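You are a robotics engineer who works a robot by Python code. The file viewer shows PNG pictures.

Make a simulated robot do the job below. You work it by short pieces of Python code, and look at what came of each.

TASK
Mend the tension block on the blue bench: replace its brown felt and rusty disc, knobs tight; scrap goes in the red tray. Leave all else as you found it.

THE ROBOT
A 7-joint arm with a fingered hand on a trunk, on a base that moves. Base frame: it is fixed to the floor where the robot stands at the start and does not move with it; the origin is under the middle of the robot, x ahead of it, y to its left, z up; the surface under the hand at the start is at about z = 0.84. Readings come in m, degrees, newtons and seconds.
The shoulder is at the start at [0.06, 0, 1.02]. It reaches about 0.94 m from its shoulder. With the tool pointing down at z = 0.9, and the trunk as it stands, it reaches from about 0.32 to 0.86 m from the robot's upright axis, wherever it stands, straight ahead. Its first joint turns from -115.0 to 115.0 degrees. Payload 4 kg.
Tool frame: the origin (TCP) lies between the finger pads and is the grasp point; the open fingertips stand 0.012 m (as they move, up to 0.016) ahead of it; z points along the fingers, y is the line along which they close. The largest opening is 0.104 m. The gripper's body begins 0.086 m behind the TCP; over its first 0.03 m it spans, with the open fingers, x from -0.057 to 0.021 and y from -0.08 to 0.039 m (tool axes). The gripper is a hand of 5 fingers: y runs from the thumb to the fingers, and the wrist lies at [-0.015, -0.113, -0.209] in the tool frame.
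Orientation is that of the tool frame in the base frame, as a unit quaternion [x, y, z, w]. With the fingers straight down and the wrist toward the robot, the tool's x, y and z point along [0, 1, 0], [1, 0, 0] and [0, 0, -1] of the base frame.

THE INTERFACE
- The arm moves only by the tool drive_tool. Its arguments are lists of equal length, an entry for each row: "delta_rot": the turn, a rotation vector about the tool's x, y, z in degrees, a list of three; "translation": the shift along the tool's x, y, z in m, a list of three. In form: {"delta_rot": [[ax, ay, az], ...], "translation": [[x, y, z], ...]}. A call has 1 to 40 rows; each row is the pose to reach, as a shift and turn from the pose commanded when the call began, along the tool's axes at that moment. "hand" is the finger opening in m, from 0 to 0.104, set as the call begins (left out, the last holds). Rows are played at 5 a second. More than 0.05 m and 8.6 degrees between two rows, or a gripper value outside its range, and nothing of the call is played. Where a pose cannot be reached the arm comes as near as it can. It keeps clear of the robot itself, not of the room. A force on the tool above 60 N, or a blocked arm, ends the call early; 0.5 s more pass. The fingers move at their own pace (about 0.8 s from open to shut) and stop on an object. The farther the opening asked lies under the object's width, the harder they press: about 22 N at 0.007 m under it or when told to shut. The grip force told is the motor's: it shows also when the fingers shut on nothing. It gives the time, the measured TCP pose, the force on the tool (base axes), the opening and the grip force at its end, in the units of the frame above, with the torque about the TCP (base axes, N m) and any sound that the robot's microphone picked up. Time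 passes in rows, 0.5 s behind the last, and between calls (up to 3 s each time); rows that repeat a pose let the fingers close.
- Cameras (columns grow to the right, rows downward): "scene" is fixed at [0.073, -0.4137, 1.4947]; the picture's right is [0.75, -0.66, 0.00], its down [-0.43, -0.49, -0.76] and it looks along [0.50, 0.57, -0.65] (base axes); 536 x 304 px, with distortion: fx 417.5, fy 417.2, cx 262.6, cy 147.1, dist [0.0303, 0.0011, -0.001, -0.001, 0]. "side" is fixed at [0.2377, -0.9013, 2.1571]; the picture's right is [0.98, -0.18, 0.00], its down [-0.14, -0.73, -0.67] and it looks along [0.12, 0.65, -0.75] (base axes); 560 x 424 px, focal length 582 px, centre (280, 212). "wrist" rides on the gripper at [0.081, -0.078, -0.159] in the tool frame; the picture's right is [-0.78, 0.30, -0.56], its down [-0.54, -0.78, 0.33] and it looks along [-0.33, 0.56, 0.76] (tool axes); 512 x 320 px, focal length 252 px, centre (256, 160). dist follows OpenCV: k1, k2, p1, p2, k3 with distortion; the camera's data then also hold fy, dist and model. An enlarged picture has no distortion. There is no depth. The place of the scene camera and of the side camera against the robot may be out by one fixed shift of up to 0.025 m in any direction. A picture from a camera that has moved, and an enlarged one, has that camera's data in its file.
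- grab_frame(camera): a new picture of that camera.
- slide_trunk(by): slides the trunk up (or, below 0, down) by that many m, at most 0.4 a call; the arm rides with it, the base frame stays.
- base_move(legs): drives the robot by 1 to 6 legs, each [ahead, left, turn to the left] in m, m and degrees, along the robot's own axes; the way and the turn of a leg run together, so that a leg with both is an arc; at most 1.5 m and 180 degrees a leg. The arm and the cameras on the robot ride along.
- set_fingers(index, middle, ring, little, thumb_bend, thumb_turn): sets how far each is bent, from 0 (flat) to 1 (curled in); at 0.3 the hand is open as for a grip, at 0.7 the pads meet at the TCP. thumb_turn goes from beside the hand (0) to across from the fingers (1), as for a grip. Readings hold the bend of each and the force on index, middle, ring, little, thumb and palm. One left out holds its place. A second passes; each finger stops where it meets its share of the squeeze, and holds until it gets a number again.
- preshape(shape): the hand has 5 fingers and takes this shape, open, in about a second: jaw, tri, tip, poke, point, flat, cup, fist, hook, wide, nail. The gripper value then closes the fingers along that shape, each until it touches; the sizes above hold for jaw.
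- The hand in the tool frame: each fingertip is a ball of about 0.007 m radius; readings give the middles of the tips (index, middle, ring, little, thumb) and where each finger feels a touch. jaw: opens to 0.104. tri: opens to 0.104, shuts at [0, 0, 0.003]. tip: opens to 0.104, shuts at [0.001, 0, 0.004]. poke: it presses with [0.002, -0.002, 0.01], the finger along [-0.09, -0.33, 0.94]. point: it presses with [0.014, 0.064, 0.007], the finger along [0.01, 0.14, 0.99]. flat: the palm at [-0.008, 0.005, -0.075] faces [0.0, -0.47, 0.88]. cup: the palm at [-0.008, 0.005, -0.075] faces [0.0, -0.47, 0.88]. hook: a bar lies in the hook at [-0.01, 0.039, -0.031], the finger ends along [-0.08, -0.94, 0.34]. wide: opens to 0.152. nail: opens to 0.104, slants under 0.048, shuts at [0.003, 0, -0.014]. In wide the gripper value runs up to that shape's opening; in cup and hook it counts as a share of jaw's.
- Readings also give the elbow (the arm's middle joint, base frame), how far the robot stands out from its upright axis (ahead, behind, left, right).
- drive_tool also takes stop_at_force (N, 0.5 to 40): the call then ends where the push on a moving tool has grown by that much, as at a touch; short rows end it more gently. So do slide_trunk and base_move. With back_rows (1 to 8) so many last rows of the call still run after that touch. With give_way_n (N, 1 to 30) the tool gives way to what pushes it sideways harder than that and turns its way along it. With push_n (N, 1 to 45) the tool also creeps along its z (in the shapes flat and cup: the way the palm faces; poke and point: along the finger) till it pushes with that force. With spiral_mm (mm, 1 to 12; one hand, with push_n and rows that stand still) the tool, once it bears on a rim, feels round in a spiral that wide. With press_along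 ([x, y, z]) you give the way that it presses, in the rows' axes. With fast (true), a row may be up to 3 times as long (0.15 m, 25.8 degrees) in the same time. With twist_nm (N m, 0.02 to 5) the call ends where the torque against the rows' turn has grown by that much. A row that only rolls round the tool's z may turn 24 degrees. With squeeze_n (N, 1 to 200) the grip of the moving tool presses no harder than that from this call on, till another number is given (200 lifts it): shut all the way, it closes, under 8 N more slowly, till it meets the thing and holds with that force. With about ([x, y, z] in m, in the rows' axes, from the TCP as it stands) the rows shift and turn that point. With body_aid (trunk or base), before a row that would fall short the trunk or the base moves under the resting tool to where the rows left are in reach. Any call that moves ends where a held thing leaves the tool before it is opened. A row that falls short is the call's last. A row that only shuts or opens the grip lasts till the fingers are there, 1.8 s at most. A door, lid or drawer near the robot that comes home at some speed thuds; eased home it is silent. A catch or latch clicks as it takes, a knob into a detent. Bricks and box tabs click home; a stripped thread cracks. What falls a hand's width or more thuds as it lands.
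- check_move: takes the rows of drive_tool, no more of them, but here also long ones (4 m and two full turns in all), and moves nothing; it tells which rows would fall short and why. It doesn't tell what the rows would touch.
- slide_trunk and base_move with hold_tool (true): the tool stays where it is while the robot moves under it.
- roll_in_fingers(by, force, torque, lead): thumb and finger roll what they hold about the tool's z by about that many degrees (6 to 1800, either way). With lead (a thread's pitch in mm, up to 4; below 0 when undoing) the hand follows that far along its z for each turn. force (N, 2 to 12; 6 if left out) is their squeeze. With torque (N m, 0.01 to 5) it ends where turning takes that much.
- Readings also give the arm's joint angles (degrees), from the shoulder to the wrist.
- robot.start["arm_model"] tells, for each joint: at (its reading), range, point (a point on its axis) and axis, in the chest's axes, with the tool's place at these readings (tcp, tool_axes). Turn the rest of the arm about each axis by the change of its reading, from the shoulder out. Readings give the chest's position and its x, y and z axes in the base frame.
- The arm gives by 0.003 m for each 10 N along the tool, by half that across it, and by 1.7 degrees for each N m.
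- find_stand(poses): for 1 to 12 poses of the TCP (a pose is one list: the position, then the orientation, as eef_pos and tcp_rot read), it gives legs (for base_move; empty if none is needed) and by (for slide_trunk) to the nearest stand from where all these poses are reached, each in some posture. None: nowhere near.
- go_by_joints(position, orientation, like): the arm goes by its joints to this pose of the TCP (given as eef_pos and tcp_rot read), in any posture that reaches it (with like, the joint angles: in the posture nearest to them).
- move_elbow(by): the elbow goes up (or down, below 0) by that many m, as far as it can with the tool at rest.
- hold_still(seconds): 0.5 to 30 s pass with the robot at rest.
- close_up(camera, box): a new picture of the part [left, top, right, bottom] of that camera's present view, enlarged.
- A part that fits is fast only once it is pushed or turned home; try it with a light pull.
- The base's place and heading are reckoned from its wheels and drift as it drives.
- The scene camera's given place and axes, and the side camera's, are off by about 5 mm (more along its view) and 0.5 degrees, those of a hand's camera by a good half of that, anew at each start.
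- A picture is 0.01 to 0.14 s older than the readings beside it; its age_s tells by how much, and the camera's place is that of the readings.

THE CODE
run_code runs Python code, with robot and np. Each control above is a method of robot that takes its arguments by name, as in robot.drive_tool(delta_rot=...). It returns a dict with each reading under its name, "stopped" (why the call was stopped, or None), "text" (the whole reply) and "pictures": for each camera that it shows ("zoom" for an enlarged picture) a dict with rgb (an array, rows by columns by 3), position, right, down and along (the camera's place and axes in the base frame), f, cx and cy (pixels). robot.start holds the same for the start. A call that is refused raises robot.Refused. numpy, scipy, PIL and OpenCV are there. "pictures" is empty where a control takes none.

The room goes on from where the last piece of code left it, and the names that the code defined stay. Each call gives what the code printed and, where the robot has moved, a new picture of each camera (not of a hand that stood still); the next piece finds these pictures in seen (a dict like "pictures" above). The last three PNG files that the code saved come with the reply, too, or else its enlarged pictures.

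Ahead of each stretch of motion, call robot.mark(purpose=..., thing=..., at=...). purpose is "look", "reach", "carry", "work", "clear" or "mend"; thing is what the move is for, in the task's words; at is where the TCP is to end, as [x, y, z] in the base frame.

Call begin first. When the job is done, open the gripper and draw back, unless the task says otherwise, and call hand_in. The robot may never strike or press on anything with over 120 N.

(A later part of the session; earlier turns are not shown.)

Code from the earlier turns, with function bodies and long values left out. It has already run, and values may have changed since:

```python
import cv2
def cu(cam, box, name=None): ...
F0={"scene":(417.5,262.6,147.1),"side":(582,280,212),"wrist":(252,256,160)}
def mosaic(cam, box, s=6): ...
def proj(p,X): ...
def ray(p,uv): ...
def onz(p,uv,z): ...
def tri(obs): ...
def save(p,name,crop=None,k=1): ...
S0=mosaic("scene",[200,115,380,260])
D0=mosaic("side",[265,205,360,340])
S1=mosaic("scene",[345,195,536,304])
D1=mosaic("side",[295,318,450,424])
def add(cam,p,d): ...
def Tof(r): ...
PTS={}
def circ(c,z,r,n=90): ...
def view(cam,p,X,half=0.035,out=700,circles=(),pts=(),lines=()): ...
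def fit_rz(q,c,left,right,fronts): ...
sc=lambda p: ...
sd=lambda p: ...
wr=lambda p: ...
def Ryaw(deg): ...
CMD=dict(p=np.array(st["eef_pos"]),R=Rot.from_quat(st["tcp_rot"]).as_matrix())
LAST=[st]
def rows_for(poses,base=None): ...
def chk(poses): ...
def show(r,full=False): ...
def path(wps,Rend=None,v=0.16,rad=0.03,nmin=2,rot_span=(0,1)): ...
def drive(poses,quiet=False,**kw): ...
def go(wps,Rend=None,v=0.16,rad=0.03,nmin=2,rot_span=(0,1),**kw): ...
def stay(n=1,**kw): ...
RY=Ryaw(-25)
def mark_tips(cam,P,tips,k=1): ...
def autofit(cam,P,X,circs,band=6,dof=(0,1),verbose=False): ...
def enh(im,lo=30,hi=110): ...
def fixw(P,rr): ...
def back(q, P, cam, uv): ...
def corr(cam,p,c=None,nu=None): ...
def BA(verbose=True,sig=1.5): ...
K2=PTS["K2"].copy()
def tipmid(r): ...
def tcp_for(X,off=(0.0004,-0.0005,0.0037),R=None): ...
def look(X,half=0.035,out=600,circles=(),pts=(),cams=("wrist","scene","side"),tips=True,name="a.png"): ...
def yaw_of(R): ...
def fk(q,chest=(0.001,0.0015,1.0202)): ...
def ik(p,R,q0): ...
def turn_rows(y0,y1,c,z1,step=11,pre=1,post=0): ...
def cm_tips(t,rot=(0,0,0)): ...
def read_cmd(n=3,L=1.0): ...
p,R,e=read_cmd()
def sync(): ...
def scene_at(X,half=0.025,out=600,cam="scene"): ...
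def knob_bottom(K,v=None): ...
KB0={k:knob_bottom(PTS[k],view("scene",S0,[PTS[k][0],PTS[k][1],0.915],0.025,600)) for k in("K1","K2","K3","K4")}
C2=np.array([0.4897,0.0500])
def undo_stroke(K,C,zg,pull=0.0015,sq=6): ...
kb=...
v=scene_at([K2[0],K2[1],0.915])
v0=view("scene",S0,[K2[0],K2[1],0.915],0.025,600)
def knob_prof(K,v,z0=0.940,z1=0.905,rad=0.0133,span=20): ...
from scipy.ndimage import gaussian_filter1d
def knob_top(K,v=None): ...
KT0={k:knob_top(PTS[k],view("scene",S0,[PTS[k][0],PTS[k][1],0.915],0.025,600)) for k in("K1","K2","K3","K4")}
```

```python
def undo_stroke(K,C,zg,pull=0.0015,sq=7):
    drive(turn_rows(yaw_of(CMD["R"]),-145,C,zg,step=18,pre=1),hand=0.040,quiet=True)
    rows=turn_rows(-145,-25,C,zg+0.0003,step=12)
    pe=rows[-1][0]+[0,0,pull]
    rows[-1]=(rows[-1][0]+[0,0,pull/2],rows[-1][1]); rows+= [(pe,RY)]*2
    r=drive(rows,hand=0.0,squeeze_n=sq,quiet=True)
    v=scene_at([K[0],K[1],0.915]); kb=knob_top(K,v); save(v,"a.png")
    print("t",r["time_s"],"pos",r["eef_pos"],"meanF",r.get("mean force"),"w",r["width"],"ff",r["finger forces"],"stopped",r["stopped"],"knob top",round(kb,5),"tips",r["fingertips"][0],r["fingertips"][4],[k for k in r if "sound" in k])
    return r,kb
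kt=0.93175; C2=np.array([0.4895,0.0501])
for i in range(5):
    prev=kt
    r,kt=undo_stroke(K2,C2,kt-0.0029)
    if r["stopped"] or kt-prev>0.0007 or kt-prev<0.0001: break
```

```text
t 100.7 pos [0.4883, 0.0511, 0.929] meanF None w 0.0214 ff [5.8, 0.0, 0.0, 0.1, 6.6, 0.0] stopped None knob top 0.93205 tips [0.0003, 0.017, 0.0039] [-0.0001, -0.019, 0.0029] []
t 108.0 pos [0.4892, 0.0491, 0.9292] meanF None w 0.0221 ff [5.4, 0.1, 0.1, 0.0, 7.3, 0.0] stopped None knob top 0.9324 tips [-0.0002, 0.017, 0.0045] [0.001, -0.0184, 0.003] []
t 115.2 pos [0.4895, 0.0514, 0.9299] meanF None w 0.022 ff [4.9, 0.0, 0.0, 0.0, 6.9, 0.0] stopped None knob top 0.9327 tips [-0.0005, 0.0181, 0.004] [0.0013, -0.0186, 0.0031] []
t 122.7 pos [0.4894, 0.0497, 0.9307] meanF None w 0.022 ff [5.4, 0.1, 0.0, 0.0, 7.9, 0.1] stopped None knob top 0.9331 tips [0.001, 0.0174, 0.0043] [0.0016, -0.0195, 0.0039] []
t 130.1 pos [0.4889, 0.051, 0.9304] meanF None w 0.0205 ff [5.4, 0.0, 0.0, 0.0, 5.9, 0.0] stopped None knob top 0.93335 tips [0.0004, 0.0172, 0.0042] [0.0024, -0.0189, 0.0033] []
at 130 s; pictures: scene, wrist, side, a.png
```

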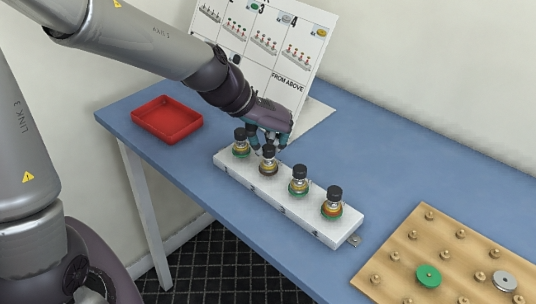

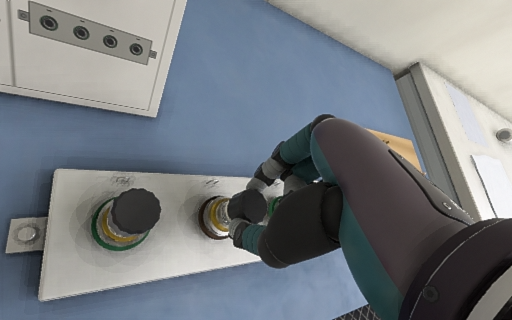

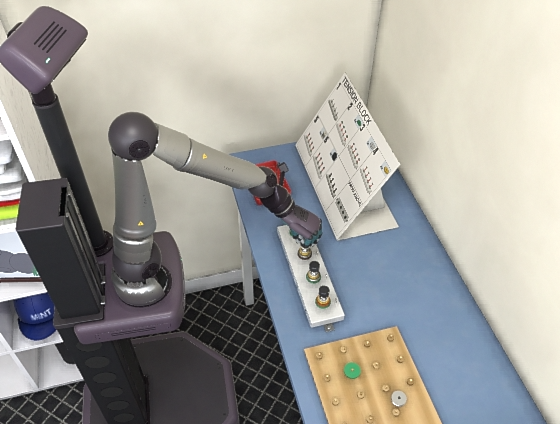

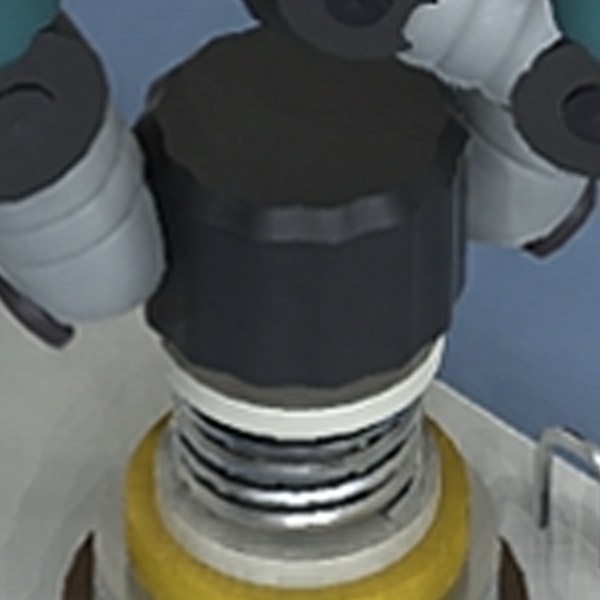

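```python
print(LAST[0]["contact_force"])
for i in range(6):
    prev=kt
    r,kt=undo_stroke(K2,C2,kt-0.0029); print(r["contact_force"])
    if r["stopped"] or kt-prev>0.0007 or kt-prev<0.0001: break
```

```text
[-1.5, -0.8, -1.9]
t 137.4 pos [0.49, 0.0501, 0.9319] meanF None w 0.0186 ff [7.0, 0.1, 0.0, 0.0, 7.2, 0.1] stopped None knob top 0.93525 tips [0.0011, 0.0163, 0.0048] [0.0001, -0.0192, 0.0026] []
[-0.1, 0.4, -0.1]
at 137 s; pictures: scene, wrist, side, a.png
```

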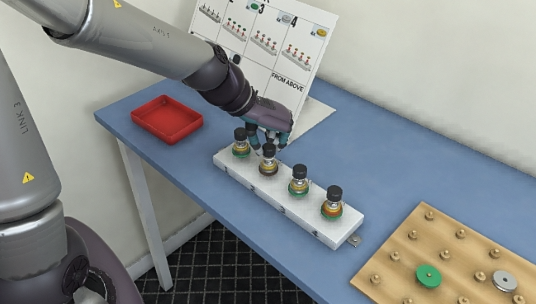

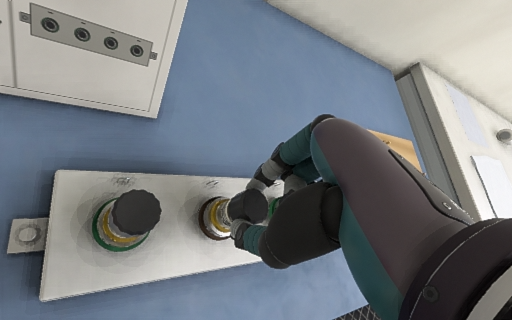

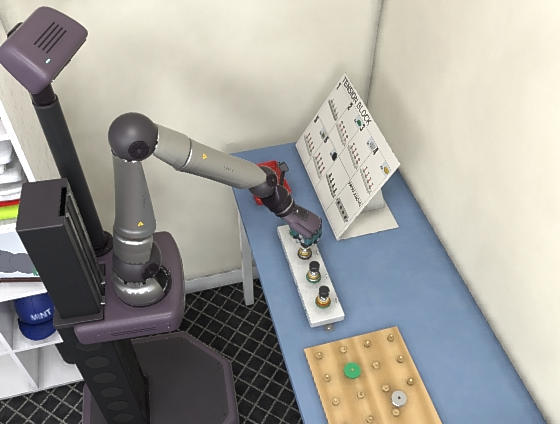

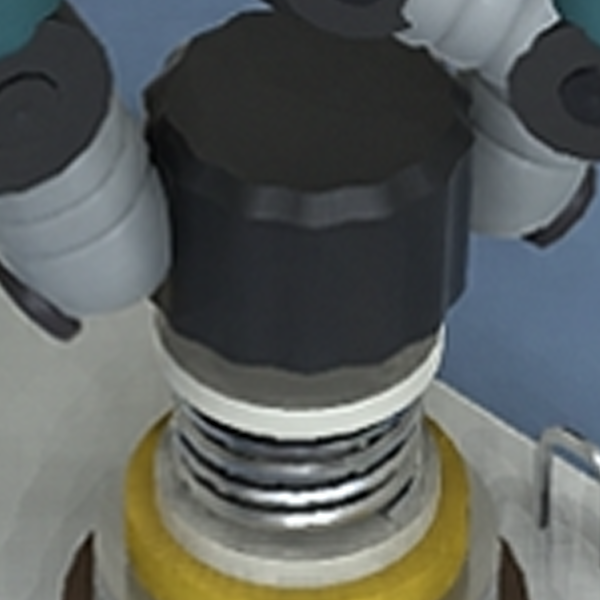

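```python
r=LAST[0]; print(r["text"])
V=look([K2[0],K2[1],0.926],half=0.032,out=640,circles=[(K2,0.9368,0.012),(K2,0.9188,0.0135)])
```

```text
time_s: 137.4
eef_pos: [0.49, 0.0501, 0.9319]
tcp_rot: [0.843, 0.538, -0.002, -0.001]
contact_force: [-0.1, 0.4, -0.1]
torque: [-0.02, 0.01, 0.02]
width: 0.0186
grasp_force: 6.8
shape: tip
bend: [0.61, 1.0, 1.0, 1.0, 0.62, 1.0]
finger forces: [7.0, 0.1, 0.0, 0.0, 7.2, 0.1]
fingertips: [[0.0011, 0.0163, 0.0048], [-0.0078, -0.0019, -0.0585], [-0.0256, -0.0041, -0.0662], [-0.0368, -0.006, -0.0709], [0.0001, -0.0192, 0.0026]]
touch: [[0.0005, 0.0131, 0.0039], -, -, -, [0.001, -0.0137, 0.0036]]
joint angles: [-34.3, 10.7, -21.3, 119.4, -43.3, 27.7, 74.0]
elbow: [0.1133, 0.0375, 1.3611]
joints allow a turn about the tool's z of: [170.0, -10.0]
trunk travel left (down, up): [-0.6, 0.39]
robot x, y, heading: [-0.0012, -0.001, 0.1]
stands out: [0.533, 0.276, 0.276, 0.276]
chest position: [0.0017, 0.0004, 1.0195]
chest axes: [[1.0, 0.0, -0.0009], [0.0, 1.0, -0.0009], [0.0009, 0.0009, 1.0]]
at 137 s; pictures: a.png
```

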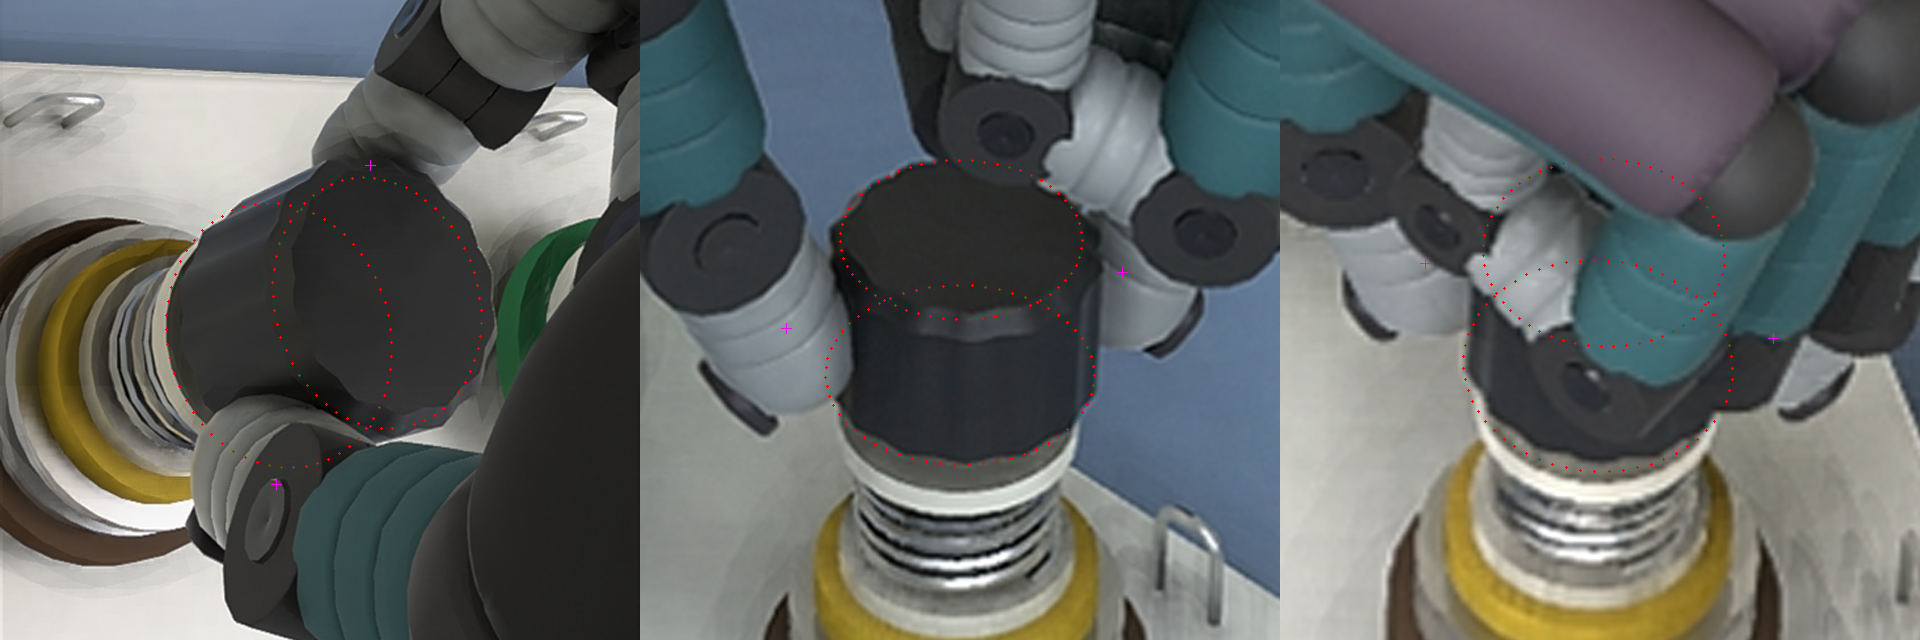

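```python
p,R=Tof(LAST[0])
for nm,a,b in (("thumb nail",(130,432),(110,335)),("index nail",(518,355),(508,415))):
    X,e=tri([(V["scene"],a),(V["side"],b)]); print(nm,X.round(4),np.round(e,4),(R.T@(X-p)).round(4))
    # on the pinch plane
    for cam,uv in(("scene",a),("side",b)):
        d=ray(V[cam],uv); o=V[cam]["position"]; n=R[:,0]; X=o+d*((p-o)@n)/(d@n); print("   ",cam,(R.T@(X-p)).round(4))
```

```text
thumb nail [0.4693 0.0575 0.9186] [0.0006 0.0006] [-0.002  -0.0218  0.0134]
    scene [-0.     -0.0209  0.016 ]
    side [-0.     -0.0224  0.0151]
index nail [0.5064 0.0403 0.9183] [0.0006 0.0006] [-0.0019  0.019   0.0135]
    scene [-0.      0.0201  0.016 ]
    side [-0.      0.0186  0.0151]
at 137 s; pictures: none, as the robot has not moved
```

```python
from scipy.ndimage import map_coordinates
def model_pts(q,items):
    # items: (cx,cy,z,r,kind); kind: 'full','front' arcs, or ('sil',z2) side lines
    P=[];N=[]
    for cx,cy,z,r,kind in items:
        az=np.arctan2(q["position"][1]-cy,q["position"][0]-cx)
        if isinstance(kind,tuple):
            for s in(-1,1):
                zs=np.linspace(z,kind[1],max(4,int(abs(kind[1]-z)/0.0005))); a=az+s*np.pi/2
                X=np.stack([np.full_like(zs,cx+r*np.cos(a)),np.full_like(zs,cy+r*np.sin(a)),zs],1); T=np.tile([0,0,1.],(len(zs),1))
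                u=proj(q,X); t=proj(q,X+T*1e-4)-u; P.append(u); N.append(t)
            continue
        span={"full":np.pi,"front":np.radians(88),"wide":np.radians(120),"back":np.radians(88)}[kind]
        a=az+(np.pi if kind=="back" else 0)+np.linspace(-span,span,max(16,int(2*span*r/0.0005)))
        X=np.stack([cx+r*np.cos(a),cy+r*np.sin(a),np.full_like(a,z)],1); T=np.stack([-np.sin(a),np.cos(a),0*a],1)
        u=proj(q,X); t=proj(q,X+T*1e-4)-u; P.append(u); N.append(t)
    P=np.vstack(P);T=np.vstack(N); T/=np.linalg.norm(T,axis=1)[:,None]
    return P,np.stack([-T[:,1],T[:,0]],1)
def grads(q,sig=2.0):
    if "G" not in q:
        im=np.log(q["raw"].astype(np.float32)+25); im=cv2.GaussianBlur(im,(0,0),sig)
        q["G"]=(cv2.Sobel(im,cv2.CV_32F,1,0)/8,cv2.Sobel(im,cv2.CV_32F,0,1)/8)
    return q["G"]
def shift2d(q,items,rng=0.003,cap=0.03):
    P,N=model_pts(q,items); gx,gy=grads(q)
    c=np.array(items[0][:3],float); ppm=q["f"]/((c-q["position"])@q["along"])
    def score(S):
        U=(P[None]+S[:,None]).astype(np.float32)
        a=cv2.remap(gx,U[...,0],U[...,1],cv2.INTER_LINEAR); b=cv2.remap(gy,U[...,0],U[...,1],cv2.INTER_LINEAR)
        gn=np.linalg.norm(a*N[None,:,0,None]+b*N[None,:,1,None],axis=2); gt=np.linalg.norm(-a*N[None,:,1,None]+b*N[None,:,0,None],axis=2)
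        return np.tanh(np.clip(gn-1.5*gt,0,None)/cap).mean(1)
    g=np.arange(-rng,rng+1e-9,0.00015)*ppm; S=np.stack(np.meshgrid(g,g),-1).reshape(-1,2); s=score(S); b=S[np.argmax(s)]
    g=np.arange(-0.0002,0.00021,0.00003)*ppm; S=b+np.stack(np.meshgrid(g,g),-1).reshape(-1,2); s=score(S); b=S[np.argmax(s)]
    for u in (P+b)[::3]: cv2.circle(q["rgb"],(int(round(u[0])),int(round(u[1]))),1,(255,0,0),-1)
    return b,float(s.max()),ppm
def jac(q,X):
    X=np.asarray(X,float); return np.stack([(proj(q,X+d*1e-4)-proj(q,X))/1e-4 for d in np.eye(3)],1)
# part models, by the middle of the underside
def M_knob(X): x,y,z=X; return [(x,y,z,0.01335,"front"),(x,y,z+0.0165,0.0134,"full"),(x,y,z,0.0134,("sil",z+0.0165))]
def M_spring(X,H=0.0215): x,y,z=X; return [(x,y,z,0.012,"front"),(x,y,z+0.003,0.012,"front"),(x,y,z+H-0.003,0.012,"front"),(x,y,z+H,0.012,"full"),(x,y,z+H,0.0036,"full")]
def M_washer(X): x,y,z=X; return [(x,y,z,0.0145,"front"),(x,y,z+0.005,0.0145,"full"),(x,y,z+0.005,0.0036,"full")]
def M_disc(X): x,y,z=X; return [(x,y,z,0.0172,"front"),(x,y,z+0.009,0.0172,"full"),(x,y,z+0.009,0.0036,"full")]
def M_felt(X): x,y,z=X; return [(x,y,z,0.020,"front"),(x,y,z+0.005,0.020,"full"),(x,y,z+0.005,0.0036,"full")]
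def M_peg(X): x,y,z=X; return [(x,y,z,0.0026,"full"),(x,y,z-0.0072,0.0078,"wide"),(x,y,z-0.0152,0.0078,"front"),(x,y,z-0.0072,0.0028,"front"),(x,y,z-0.0072,0.0078,("sil",z-0.0152))]
def fit3(views,M,X0,rng=0.003,zsig=None,verbose=True):
    A=[];b=[];sc_=[]
    for q in views:
        s,val,ppm=shift2d(q,M(X0),rng); A.append(jac(q,X0)/ppm); b.append(s/ppm); sc_.append(round(val,2))
    A=np.vstack(A);b=np.concatenate(b)
    if zsig: A=np.vstack([A,[0,0,0.0002/zsig]]); b=np.r_[b,0]
    d=np.linalg.lstsq(A,b,rcond=None)[0]
    if verbose: print("   fit",(X0+d).round(4),"scores",sc_,"resid mm",((A@d-b)*1000).round(2))
    return np.asarray(X0)+d
ims=[]; PEG={}
for n in ("P00","P01","P02","P03","P12","P13"):
    vs=[view("scene",S1,PTS[n]-[0,0,0.007],0.018,300),view("side",D1,PTS[n]-[0,0,0.007],0.018,300)]
    PEG[n]=fit3(vs,M_peg,PTS[n],0.0015,zsig=0.0002); ims.append(np.vstack([v["rgb"] for v in vs]))
save(np.hstack(ims),"b.png")
P03=PEG["P03"]
zt=0.860+0.010+0.0131
robot.mark(purpose="carry",thing="knob of post 2",at=[P03[0],P03[1],0.866])
c=CMD["p"]
r=go([[c[0],c[1],0.985],[P03[0],P03[1],0.955],[P03[0],P03[1],zt]],v=0.2,rad=0.035)
```

```text
fit [ 0.4622 -0.2448  0.8601] scores [0.77, 0.8] resid mm [-0.25 -0.04  0.17  0.21  0.12]
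   fit [ 0.5247 -0.2399  0.86  ] scores [0.77, 0.79] resid mm [-0.14 -0.05  0.08  0.14  0.06]
   fit [ 0.5872 -0.2349  0.86  ] scores [0.75, 0.81] resid mm [-0.09 -0.05  0.04  0.11  0.04]
   fit [ 0.6496 -0.23    0.8599] scores [0.76, 0.83] resid mm [-0.04 -0.03  0.01  0.05  0.01]
   fit [ 0.5921 -0.2954  0.8599] scores [0.83, 0.85] resid mm [-0.05 -0.07  0.    0.1   0.02]
   fit [ 0.6546 -0.2905  0.8599] scores [0.8, 0.84] resid mm [ 0.03 -0.04 -0.03  0.01 -0.02]
t 141.8 pos [0.6493, -0.2308, 0.8826] cmd [ 0.6496 -0.23    0.8831] rot err [ 0.04  0.16 -0.07] F [0.0, 0.6, 0.3] T [0.01, -0.01, 0.0] w 0.0207 gf 7.2 ff [7.5, 0.0, 0.1, 0.0, 7.5, 0.0] stopped: None
   touch : [[-0.0001, 0.0116, 0.0042], None, None, None, [0.002, -0.0144, 0.0029]]
   joints allow a turn about the tool's z of : [120.0, -110.0]
   tips [0.0002, 0.0162, 0.0041] [-0.0078, -0.0019, -0.0585] [0.001, -0.0202, 0.003] | chest axes: [[1.0, 0.0, -0.0017], [0.0, 1.0, 0.0], [0.0017, 0.0, 1.0]]
at 142 s; pictures: scene, wrist, side, b.png
```

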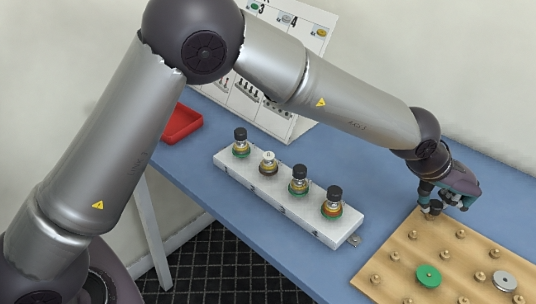

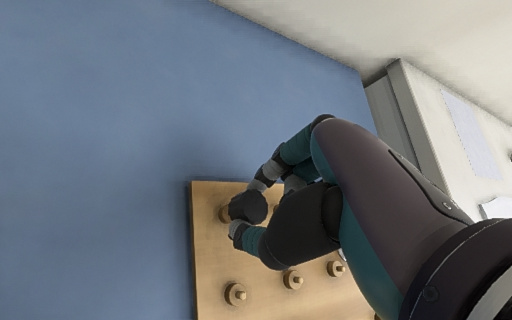

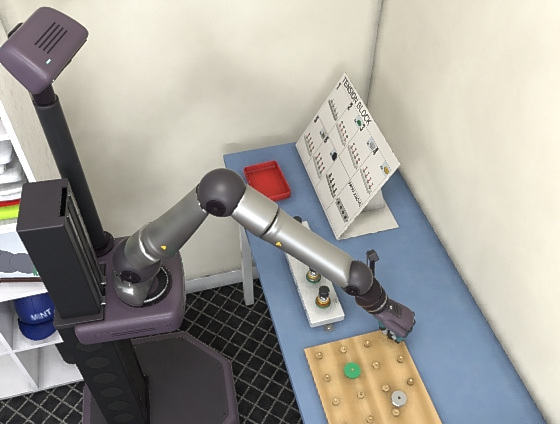

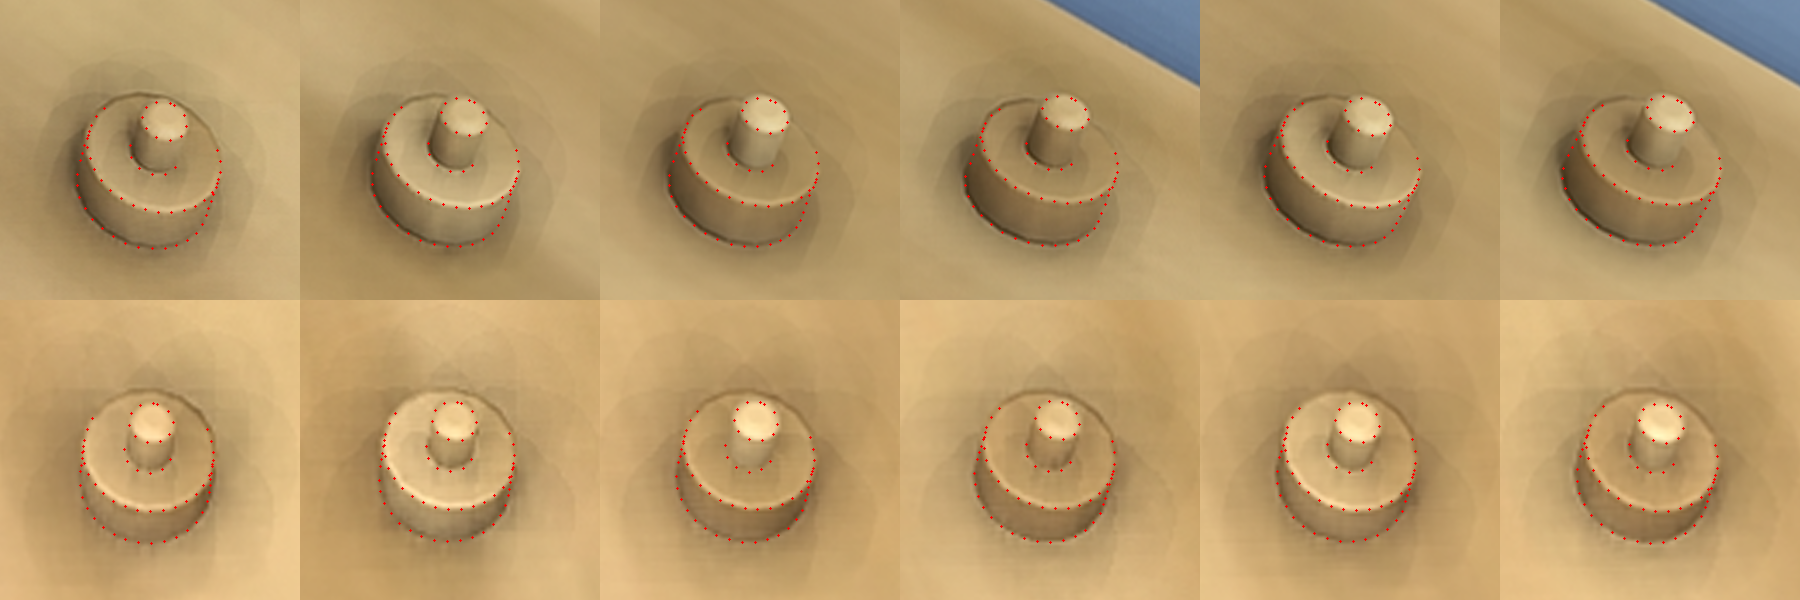

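```python
def rel(Mp,Xp,Mt,Xt,cams=("wrist","scene"),half=0.035,rngp=0.003,rngt=0.003,fixed_t=(),zsig=0.001,ctr=None,name="a.png"):
    Xp=np.asarray(Xp,float);Xt=np.asarray(Xt,float)
    V=look((Xp+Xt)/2 if ctr is None else ctr,half,640,cams=cams,tips=False,name=None); A=[];b=[]
    for cam in cams:
        q=V[cam]
        if cam in fixed_t: st_,vt,pt=np.zeros(2),0,1
        else: st_,vt,pt=shift2d(q,Mt(Xt),rngt if cam=="wrist" else 0.001)
        sp,vp,pp=shift2d(q,Mp(Xp),rngp)
        print("  ",cam,"target shift",(st_/pt*1000).round(2),round(vt,2),"part shift",(sp/pp*1000).round(2),round(vp,2))
        A.append(jac(q,Xp)/pp); b.append(sp/pp-st_/pt)
    A=np.vstack(A+[[0,0,0.0002/zsig]]); b=np.r_[np.concatenate(b),0]
    d=np.linalg.lstsq(A,b,rcond=None)[0]; X=Xp+d
    print("   part at",X.round(4),"minus target mm",((X-Xt)*1000).round(2),"resid",((A@d-b)*1000).round(2))
    if name: save(np.hstack([V[c]["rgb"] for c in cams]),name)
    return X,V
X,V=rel(M_knob,CMD["p"]-[0,0,0.0131],M_peg,P03,cams=("wrist","scene","side"))
vs=[scene_at([K2[0],K2[1],0.905],0.03,640),scene_at([K2[0],K2[1],0.905],0.03,640,"side")]
X=fit3(vs,M_spring,np.array([K2[0],K2[1],0.892]),0.002)
save(np.hstack([v["rgb"] for v in vs]),"b.png")
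```

```text
wrist target shift [-1.79  0.94] 0.4 part shift [0.34 1.63] 0.65
   scene target shift [-0.03 -0.06] 0.49 part shift [2.05 2.14] 0.63
   side target shift [-0.24  0.03] 0.28 part shift [0.97 2.62] 0.35
   part at [ 0.6495 -0.2328  0.8694] minus target mm [-0.09 -2.79  9.45] resid [-0.05 -0.34  0.19 -0.15 -0.52  0.16 -0.12]
   fit [0.4866 0.0476 0.8949] scores [0.63, 0.03] resid mm [ 0.4   0.58 -0.14 -0.69]
at 142 s; pictures: a.png, b.png
```

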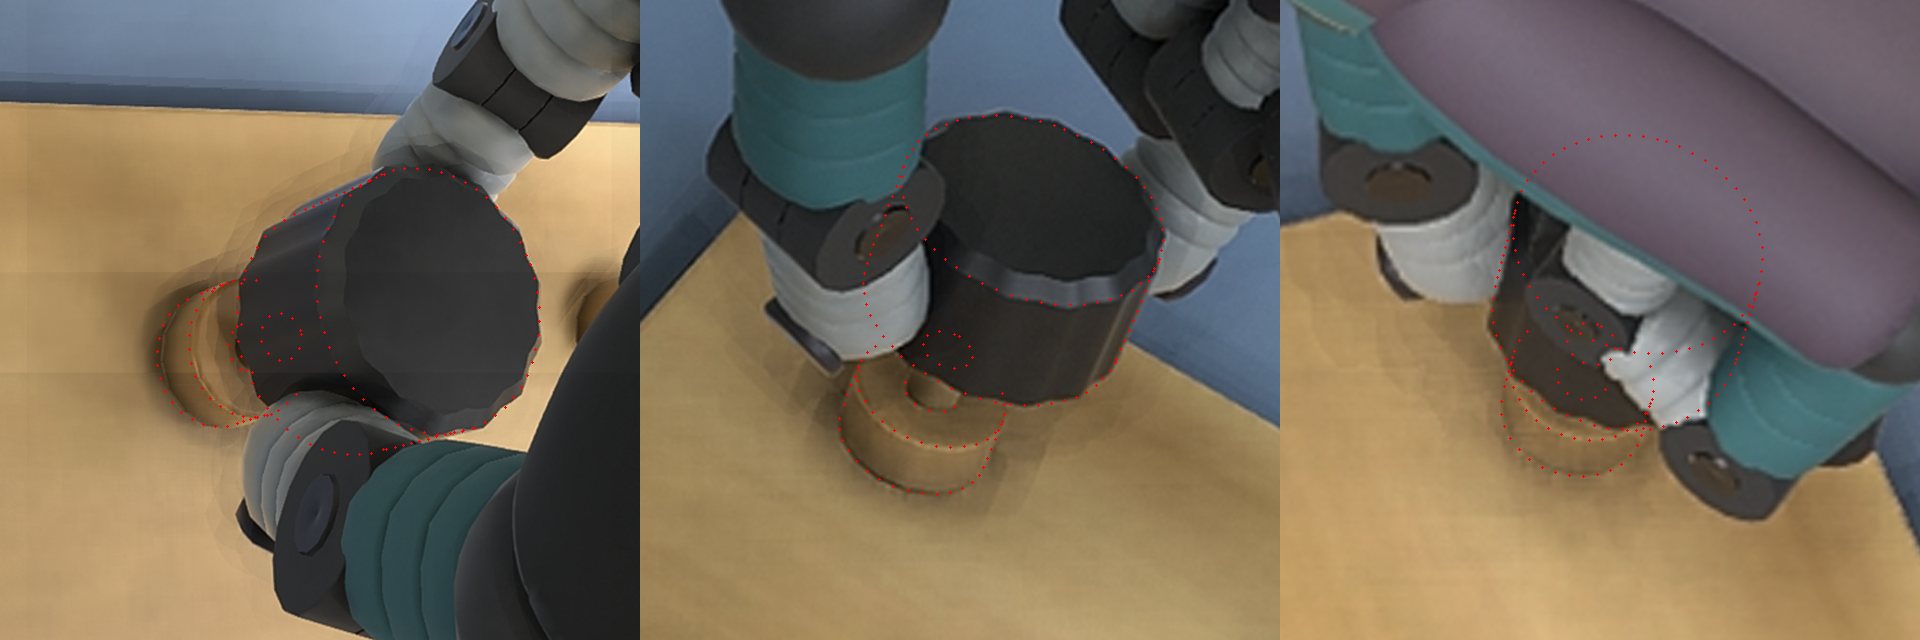

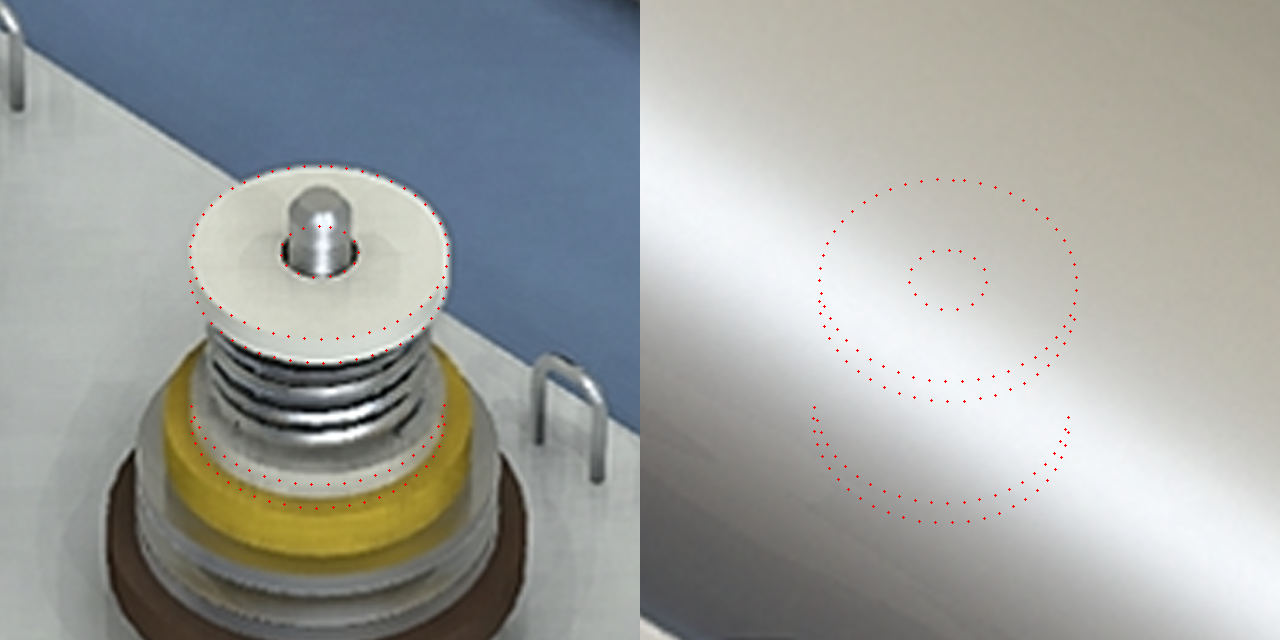

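```python
def lower(dxy,gap,depth,f=2.5,slow=0.0015,fast=0.004,**kw):
    # gap: underside to the tip of the pin; depth: how far on from there
    p0=CMD["p"].copy(); xy=p0[:2]+np.asarray(dxy); rows=[]; d=0
    pre=max(gap-0.002,0)
    n=max(2,int(np.ceil(pre/0.004)))
    for k in range(1,n+1):
        u=min(1,k/max(1,n-1)); rows.append((np.r_[p0[:2]+(xy-p0[:2])*u,p0[2]-pre*k/n],CMD["R"]))
    d=pre; tot=gap+depth
    while d<tot-1e-6:
        stp=slow if (d<gap+0.003 or tot-d<0.003) else min(fast,max(slow,tot-d-0.002))
        d=min(tot,d+stp); rows.append((np.r_[xy,p0[2]-d],CMD["R"]))
    r=drive(rows,stop_at_force=f,**kw)
    if r["stopped"]: sync()
    return r
X0=np.array([0.6495,-0.2328,0.8694])
r=lower((P03-X0)[:2],0.0094,0.0069)
X,V=rel(M_knob,[P03[0],P03[1],0.8531],M_peg,P03,cams=("wrist","scene"),fixed_t=("scene",))
```

```text
t 144.0 pos [0.6487, -0.227, 0.8663] cmd [ 0.6497 -0.2273  0.8668] rot err [-0.06  0.1  -0.07] F [0.7, -0.3, 1.9] T [0.02, 0.02, 0.0] w 0.0196 gf 6.7 ff [7.7, 0.1, 0.0, 0.1, 7.3, 0.1] stopped: None
   touch : [[-0.0002, 0.0122, 0.0038], None, None, None, [0.0012, -0.014, 0.0029]]
   joints allow a turn about the tool's z of : [120.0, -110.0]
   tips [0.0002, 0.0162, 0.0041] [-0.0078, -0.0019, -0.0585] [0.0003, -0.02, 0.0035] | chest axes: [[1.0, 0.0, -0.0016], [0.0, 1.0, 0.0], [0.0016, 0.0, 1.0]]
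   wrist target shift [-2.84  0.4 ] 0.26 part shift [-1.94  1.96] 0.53
   scene target shift [0. 0.] 0 part shift [-0.56  0.31] 0.59
   part at [ 0.6479 -0.2302  0.8542] minus target mm [-1.76 -0.21 -5.75] resid [-0.08  0.02  0.06  0.02  0.22]
at 144 s; pictures: scene, wrist, side, a.png
```

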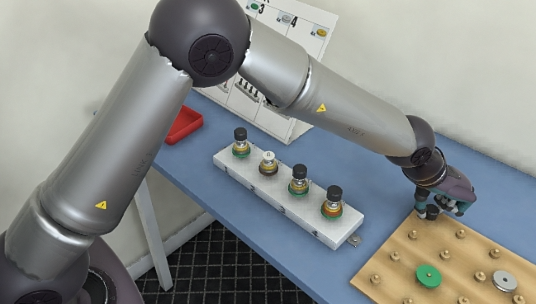

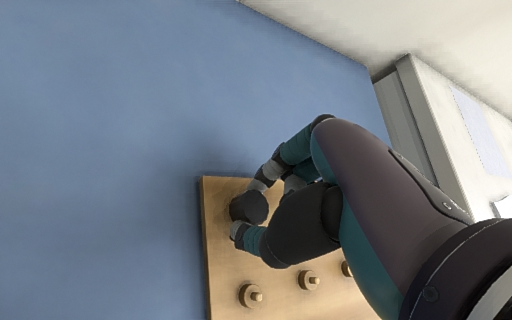

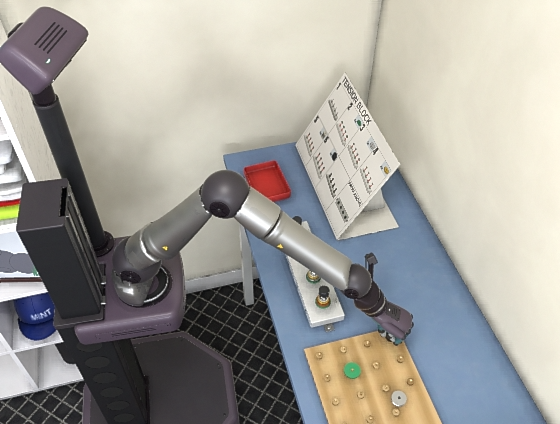

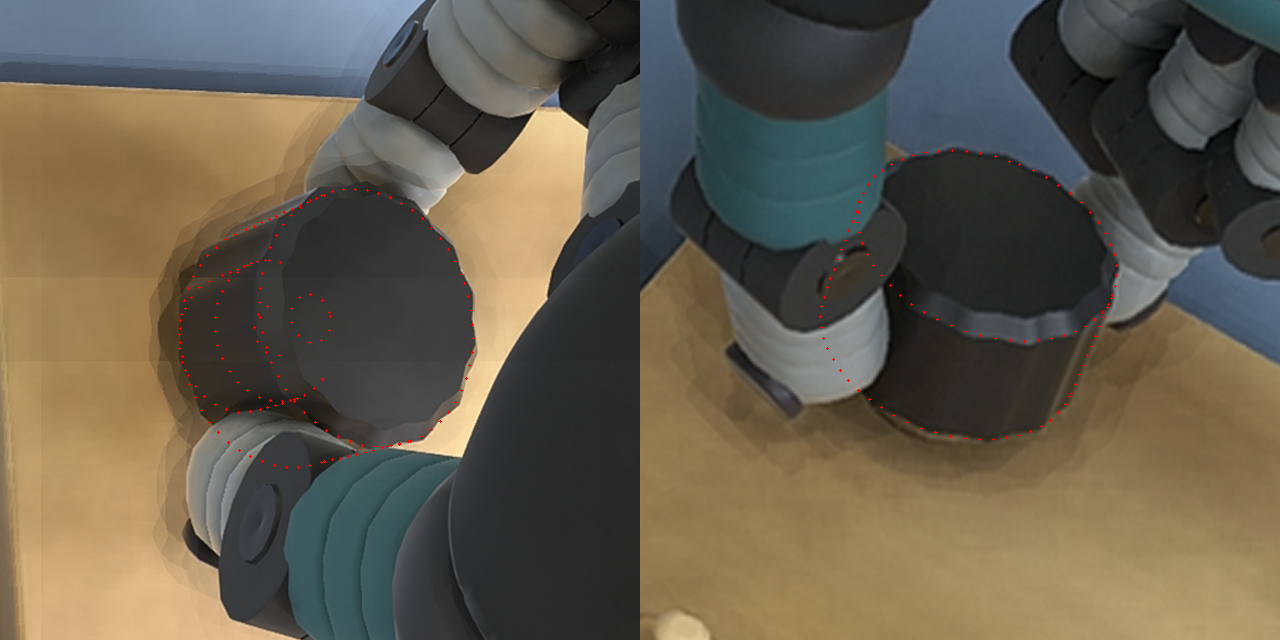

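```python
def M_spring(X,H=0.020): x,y,z=X; return [(x,y,z,0.012,"front"),(x,y,z+0.003,0.012,"front"),(x,y,z+H-0.003,0.012,"front"),(x,y,z+H,0.012,"full"),(x,y,z+H,0.0036,"full")]
PARK={"knob2":CMD["p"].copy()}
def release_go(wps,open_to,clear_thing,thing,v=0.22,rad=0.035,Rend=None,up=0.012,hand2=None):
    robot.mark(purpose="clear",thing=clear_thing,at=(CMD["p"]+[0,0,up]).tolist())
    p0=CMD["p"].copy()
    drive([(p0,CMD["R"]),(p0+[0,0,up*0.35],CMD["R"]),(p0+[0,0,up],CMD["R"])],hand=open_to,quiet=True)
    robot.mark(purpose="reach",thing=thing,at=list(map(float,wps[-1])))
    return go(wps,Rend,v=v,rad=rad,**({} if hand2 is None else dict(hand=hand2)))
def leave_go(wps,open_to,thing,v=0.22,rad=0.035,Rend=None,rot_span=(0.15,0.85)):
    robot.mark(purpose="reach",thing=thing,at=list(map(float,wps[-1])))
    return drive([(CMD["p"].copy(),CMD["R"])]+path(wps,Rend,v,rad,rot_span=rot_span),hand=open_to)
c=CMD["p"]
r=leave_go([[c[0],c[1],0.955],[C2[0],C2[1],0.985],[C2[0],C2[1],0.9082]],0.040,"spring of post 2")
V=look([K2[0],K2[1],0.903],half=0.032,out=640,circles=[(K2,0.9125,0.012)],cams=("wrist","scene"))
```

```text
t 149.6 pos [0.4902, 0.0495, 0.9088] cmd [0.4895 0.0501 0.9082] rot err [-0.22  0.13 -0.07] F [0.5, -1.2, -0.1] T [-0.01, 0.04, 0.02] w 0.0393 gf 0.1 ff [0.0, 0.1, 0.0, 0.0, 0.0, 0.1] stopped: None
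   joints allow a turn about the tool's z of : [170.0, -20.0]
   tips [-0.0003, 0.0269, 0.0043] [-0.0084, -0.0036, -0.0478] [0.0008, -0.0282, 0.003] | chest axes: [[1.0, 0.0, -0.001], [0.0, 1.0, -0.0009], [0.001, 0.0009, 1.0]]
at 150 s; pictures: scene, wrist, side, a.png
```

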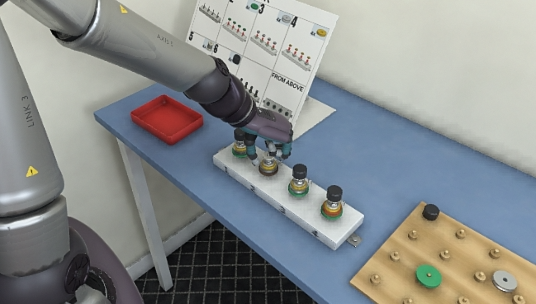

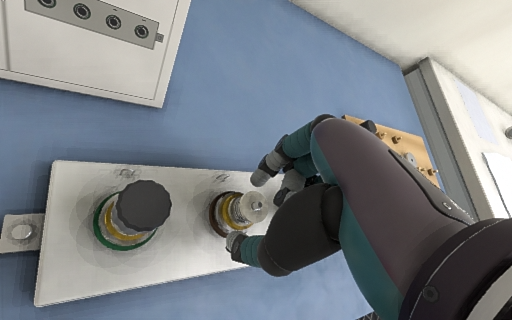

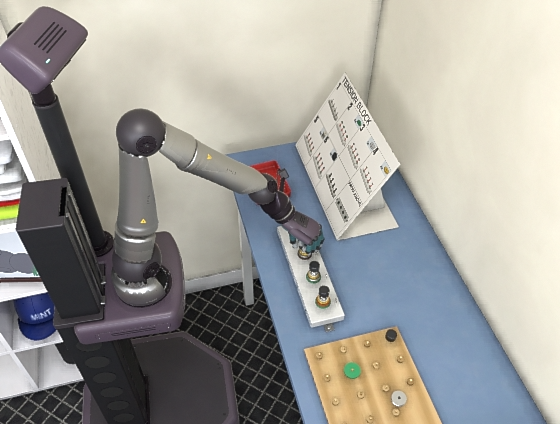

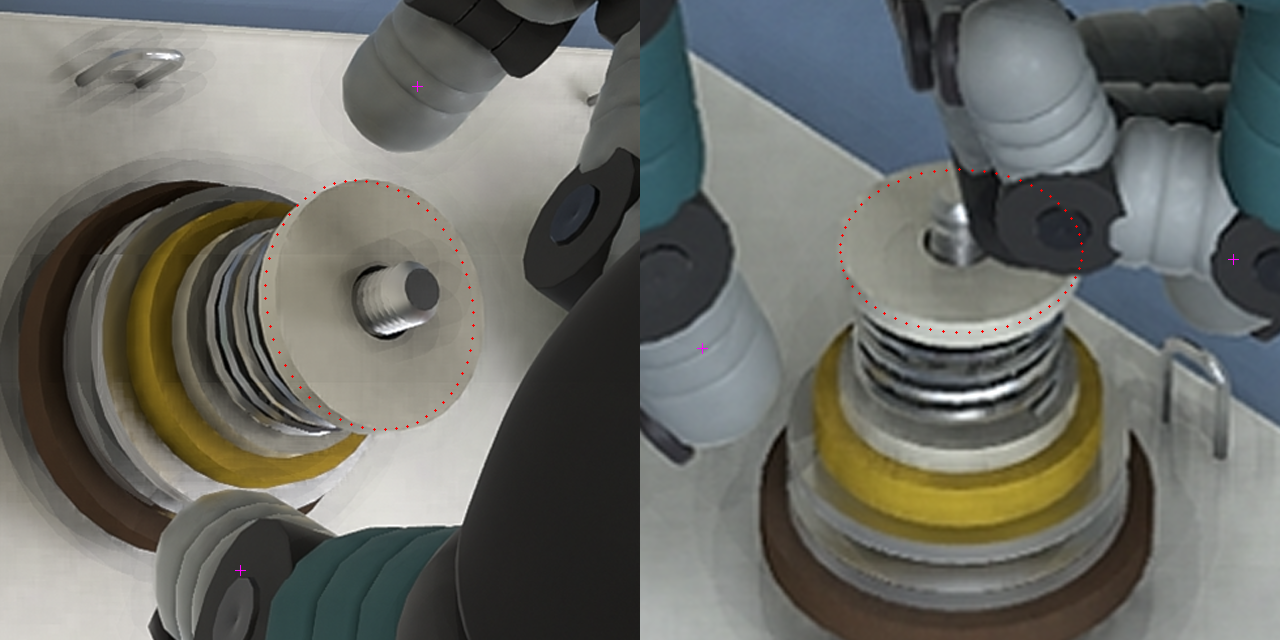

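```python
def m2c(X):
    u=(0.05-X[1])/0.28; return np.array([X[0]-0.0015*u,X[1]+0.0035*min(u,1.3)])
def grip(sq=5):
    r=stay(1,hand=0.0,squeeze_n=sq); return r
def inhand(r=None):
    r=LAST[0] if r is None else r
    t=r.get("touch"); f=np.array(r["fingertips"]); m=(f[0]+f[4])/2; m[1]+=0.0007
    return (CMD["R"]@m)[:2]
def carry(lift_to,dest_xy,z_end,z_travel,v=0.22,lift_step=0.008,Rend=None,**kw):
    # straight, slow lift off the pin, then one flowing path
    p0=CMD["p"].copy(); R=CMD["R"]; n=max(2,int(np.ceil((lift_to-p0[2])/lift_step))+1)
    w=np.ones(n); w[0]=0.4; s=np.cumsum(w)/w.sum()
    rows=[(p0+[0,0,(lift_to-p0[2])*u],R) for u in s]
    keep=CMD["p"]; CMD["p"]=rows[-1][0]
    zt=z_travel if np.ndim(z_travel) else (z_travel,z_travel)
    more=path([[p0[0],p0[1],zt[0]],[dest_xy[0],dest_xy[1],zt[1]],[dest_xy[0],dest_xy[1],z_end]],Rend,v,0.035,rot_span=(0.15,0.85))
    CMD["p"]=keep
    more=[m for i,m in enumerate(more) if i>0]
    return drive(rows+more,**kw)
r=grip(5)
```

```text
t 151.2 pos [0.4902, 0.05, 0.9093] cmd [0.4895 0.0501 0.9082] rot err [-0.22  0.13 -0.07] F [-0.9, 0.2, 0.2] T [-0.02, 0.02, 0.01] w 0.0185 gf 5.2 ff [4.5, 0.0, 0.0, 0.0, 5.1, 0.0] stopped: None
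   mean force : [-0.38, 0.11, -0.02]
   touch : [[0.0012, 0.0106, 0.0029], None, None, None, [-0.0011, -0.0122, 0.0035]]
   joints allow a turn about the tool's z of : [170.0, -20.0]
   tips [0.0006, 0.0151, 0.004] [-0.0098, -0.0032, -0.0537] [0.0005, -0.0184, 0.0028] | chest axes: [[1.0, 0.0, -0.0009], [0.0, 1.0, -0.001], [0.0009, 0.001, 1.0]]
at 151 s; pictures: scene, wrist, side
```

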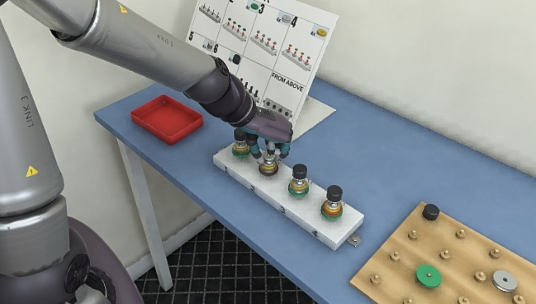

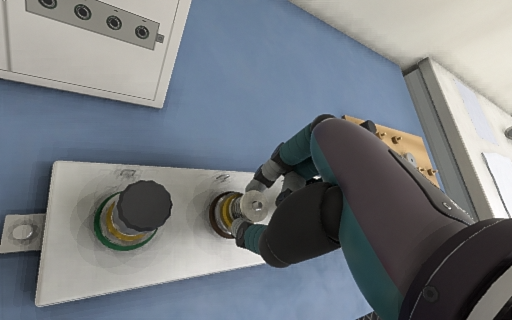

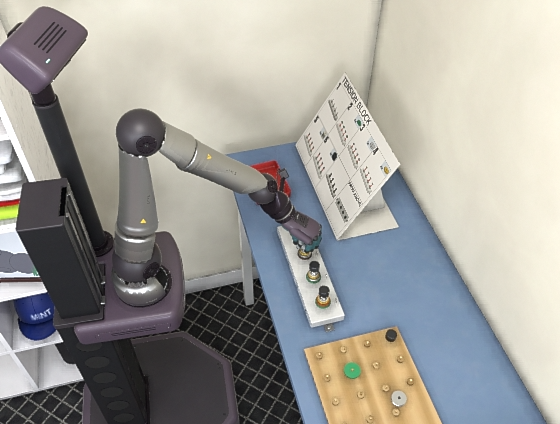

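```python
GRAB={"spring2":CMD["p"].copy()}
P02=PEG["P02"]; d=m2c(P02)-inhand(); h=0.0157
robot.mark(purpose="carry",thing="spring of post 2",at=[d[0],d[1],0.8528+h])
r=carry(0.940,d,0.868+h,(0.985,0.95))
X,V=rel(M_spring,[P02[0],P02[1],0.868],M_peg,P02,cams=("wrist","scene"),fixed_t=("scene",),rngt=0.004,rngp=0.004)
```

```text
t 156.0 pos [0.5868, -0.2328, 0.8836] cmd [ 0.5863 -0.2323  0.8837] rot err [ 0.04  0.16 -0.07] F [0.4, -0.1, 0.4] T [0.03, -0.01, -0.03] w 0.017 gf 4.6 ff [4.7, 0.1, 0.1, 0.1, 4.7, 0.0] stopped: None
   touch : [[0.0005, 0.0105, 0.0039], None, None, None, [0.0005, -0.0122, 0.0031]]
   joints allow a turn about the tool's z of : [140.0, -140.0]
   tips [0.0006, 0.0151, 0.004] [-0.0088, -0.0015, -0.0573] [0.0016, -0.0182, 0.0032] | chest axes: [[1.0, 0.0, -0.0015], [0.0, 1.0, 0.0], [0.0015, 0.0, 1.0]]
   wrist target shift [-2.94  0.09] 0.39 part shift [-2.13  0.03] 0.7
   scene target shift [0. 0.] 0 part shift [ 0.18 -0.27] 0.74
   part at [ 0.587  -0.2352  0.8689] minus target mm [-0.18 -0.25  8.91] resid [-0.13  0.1   0.14 -0.03  0.17]
at 156 s; pictures: scene, wrist, side, a.png
```

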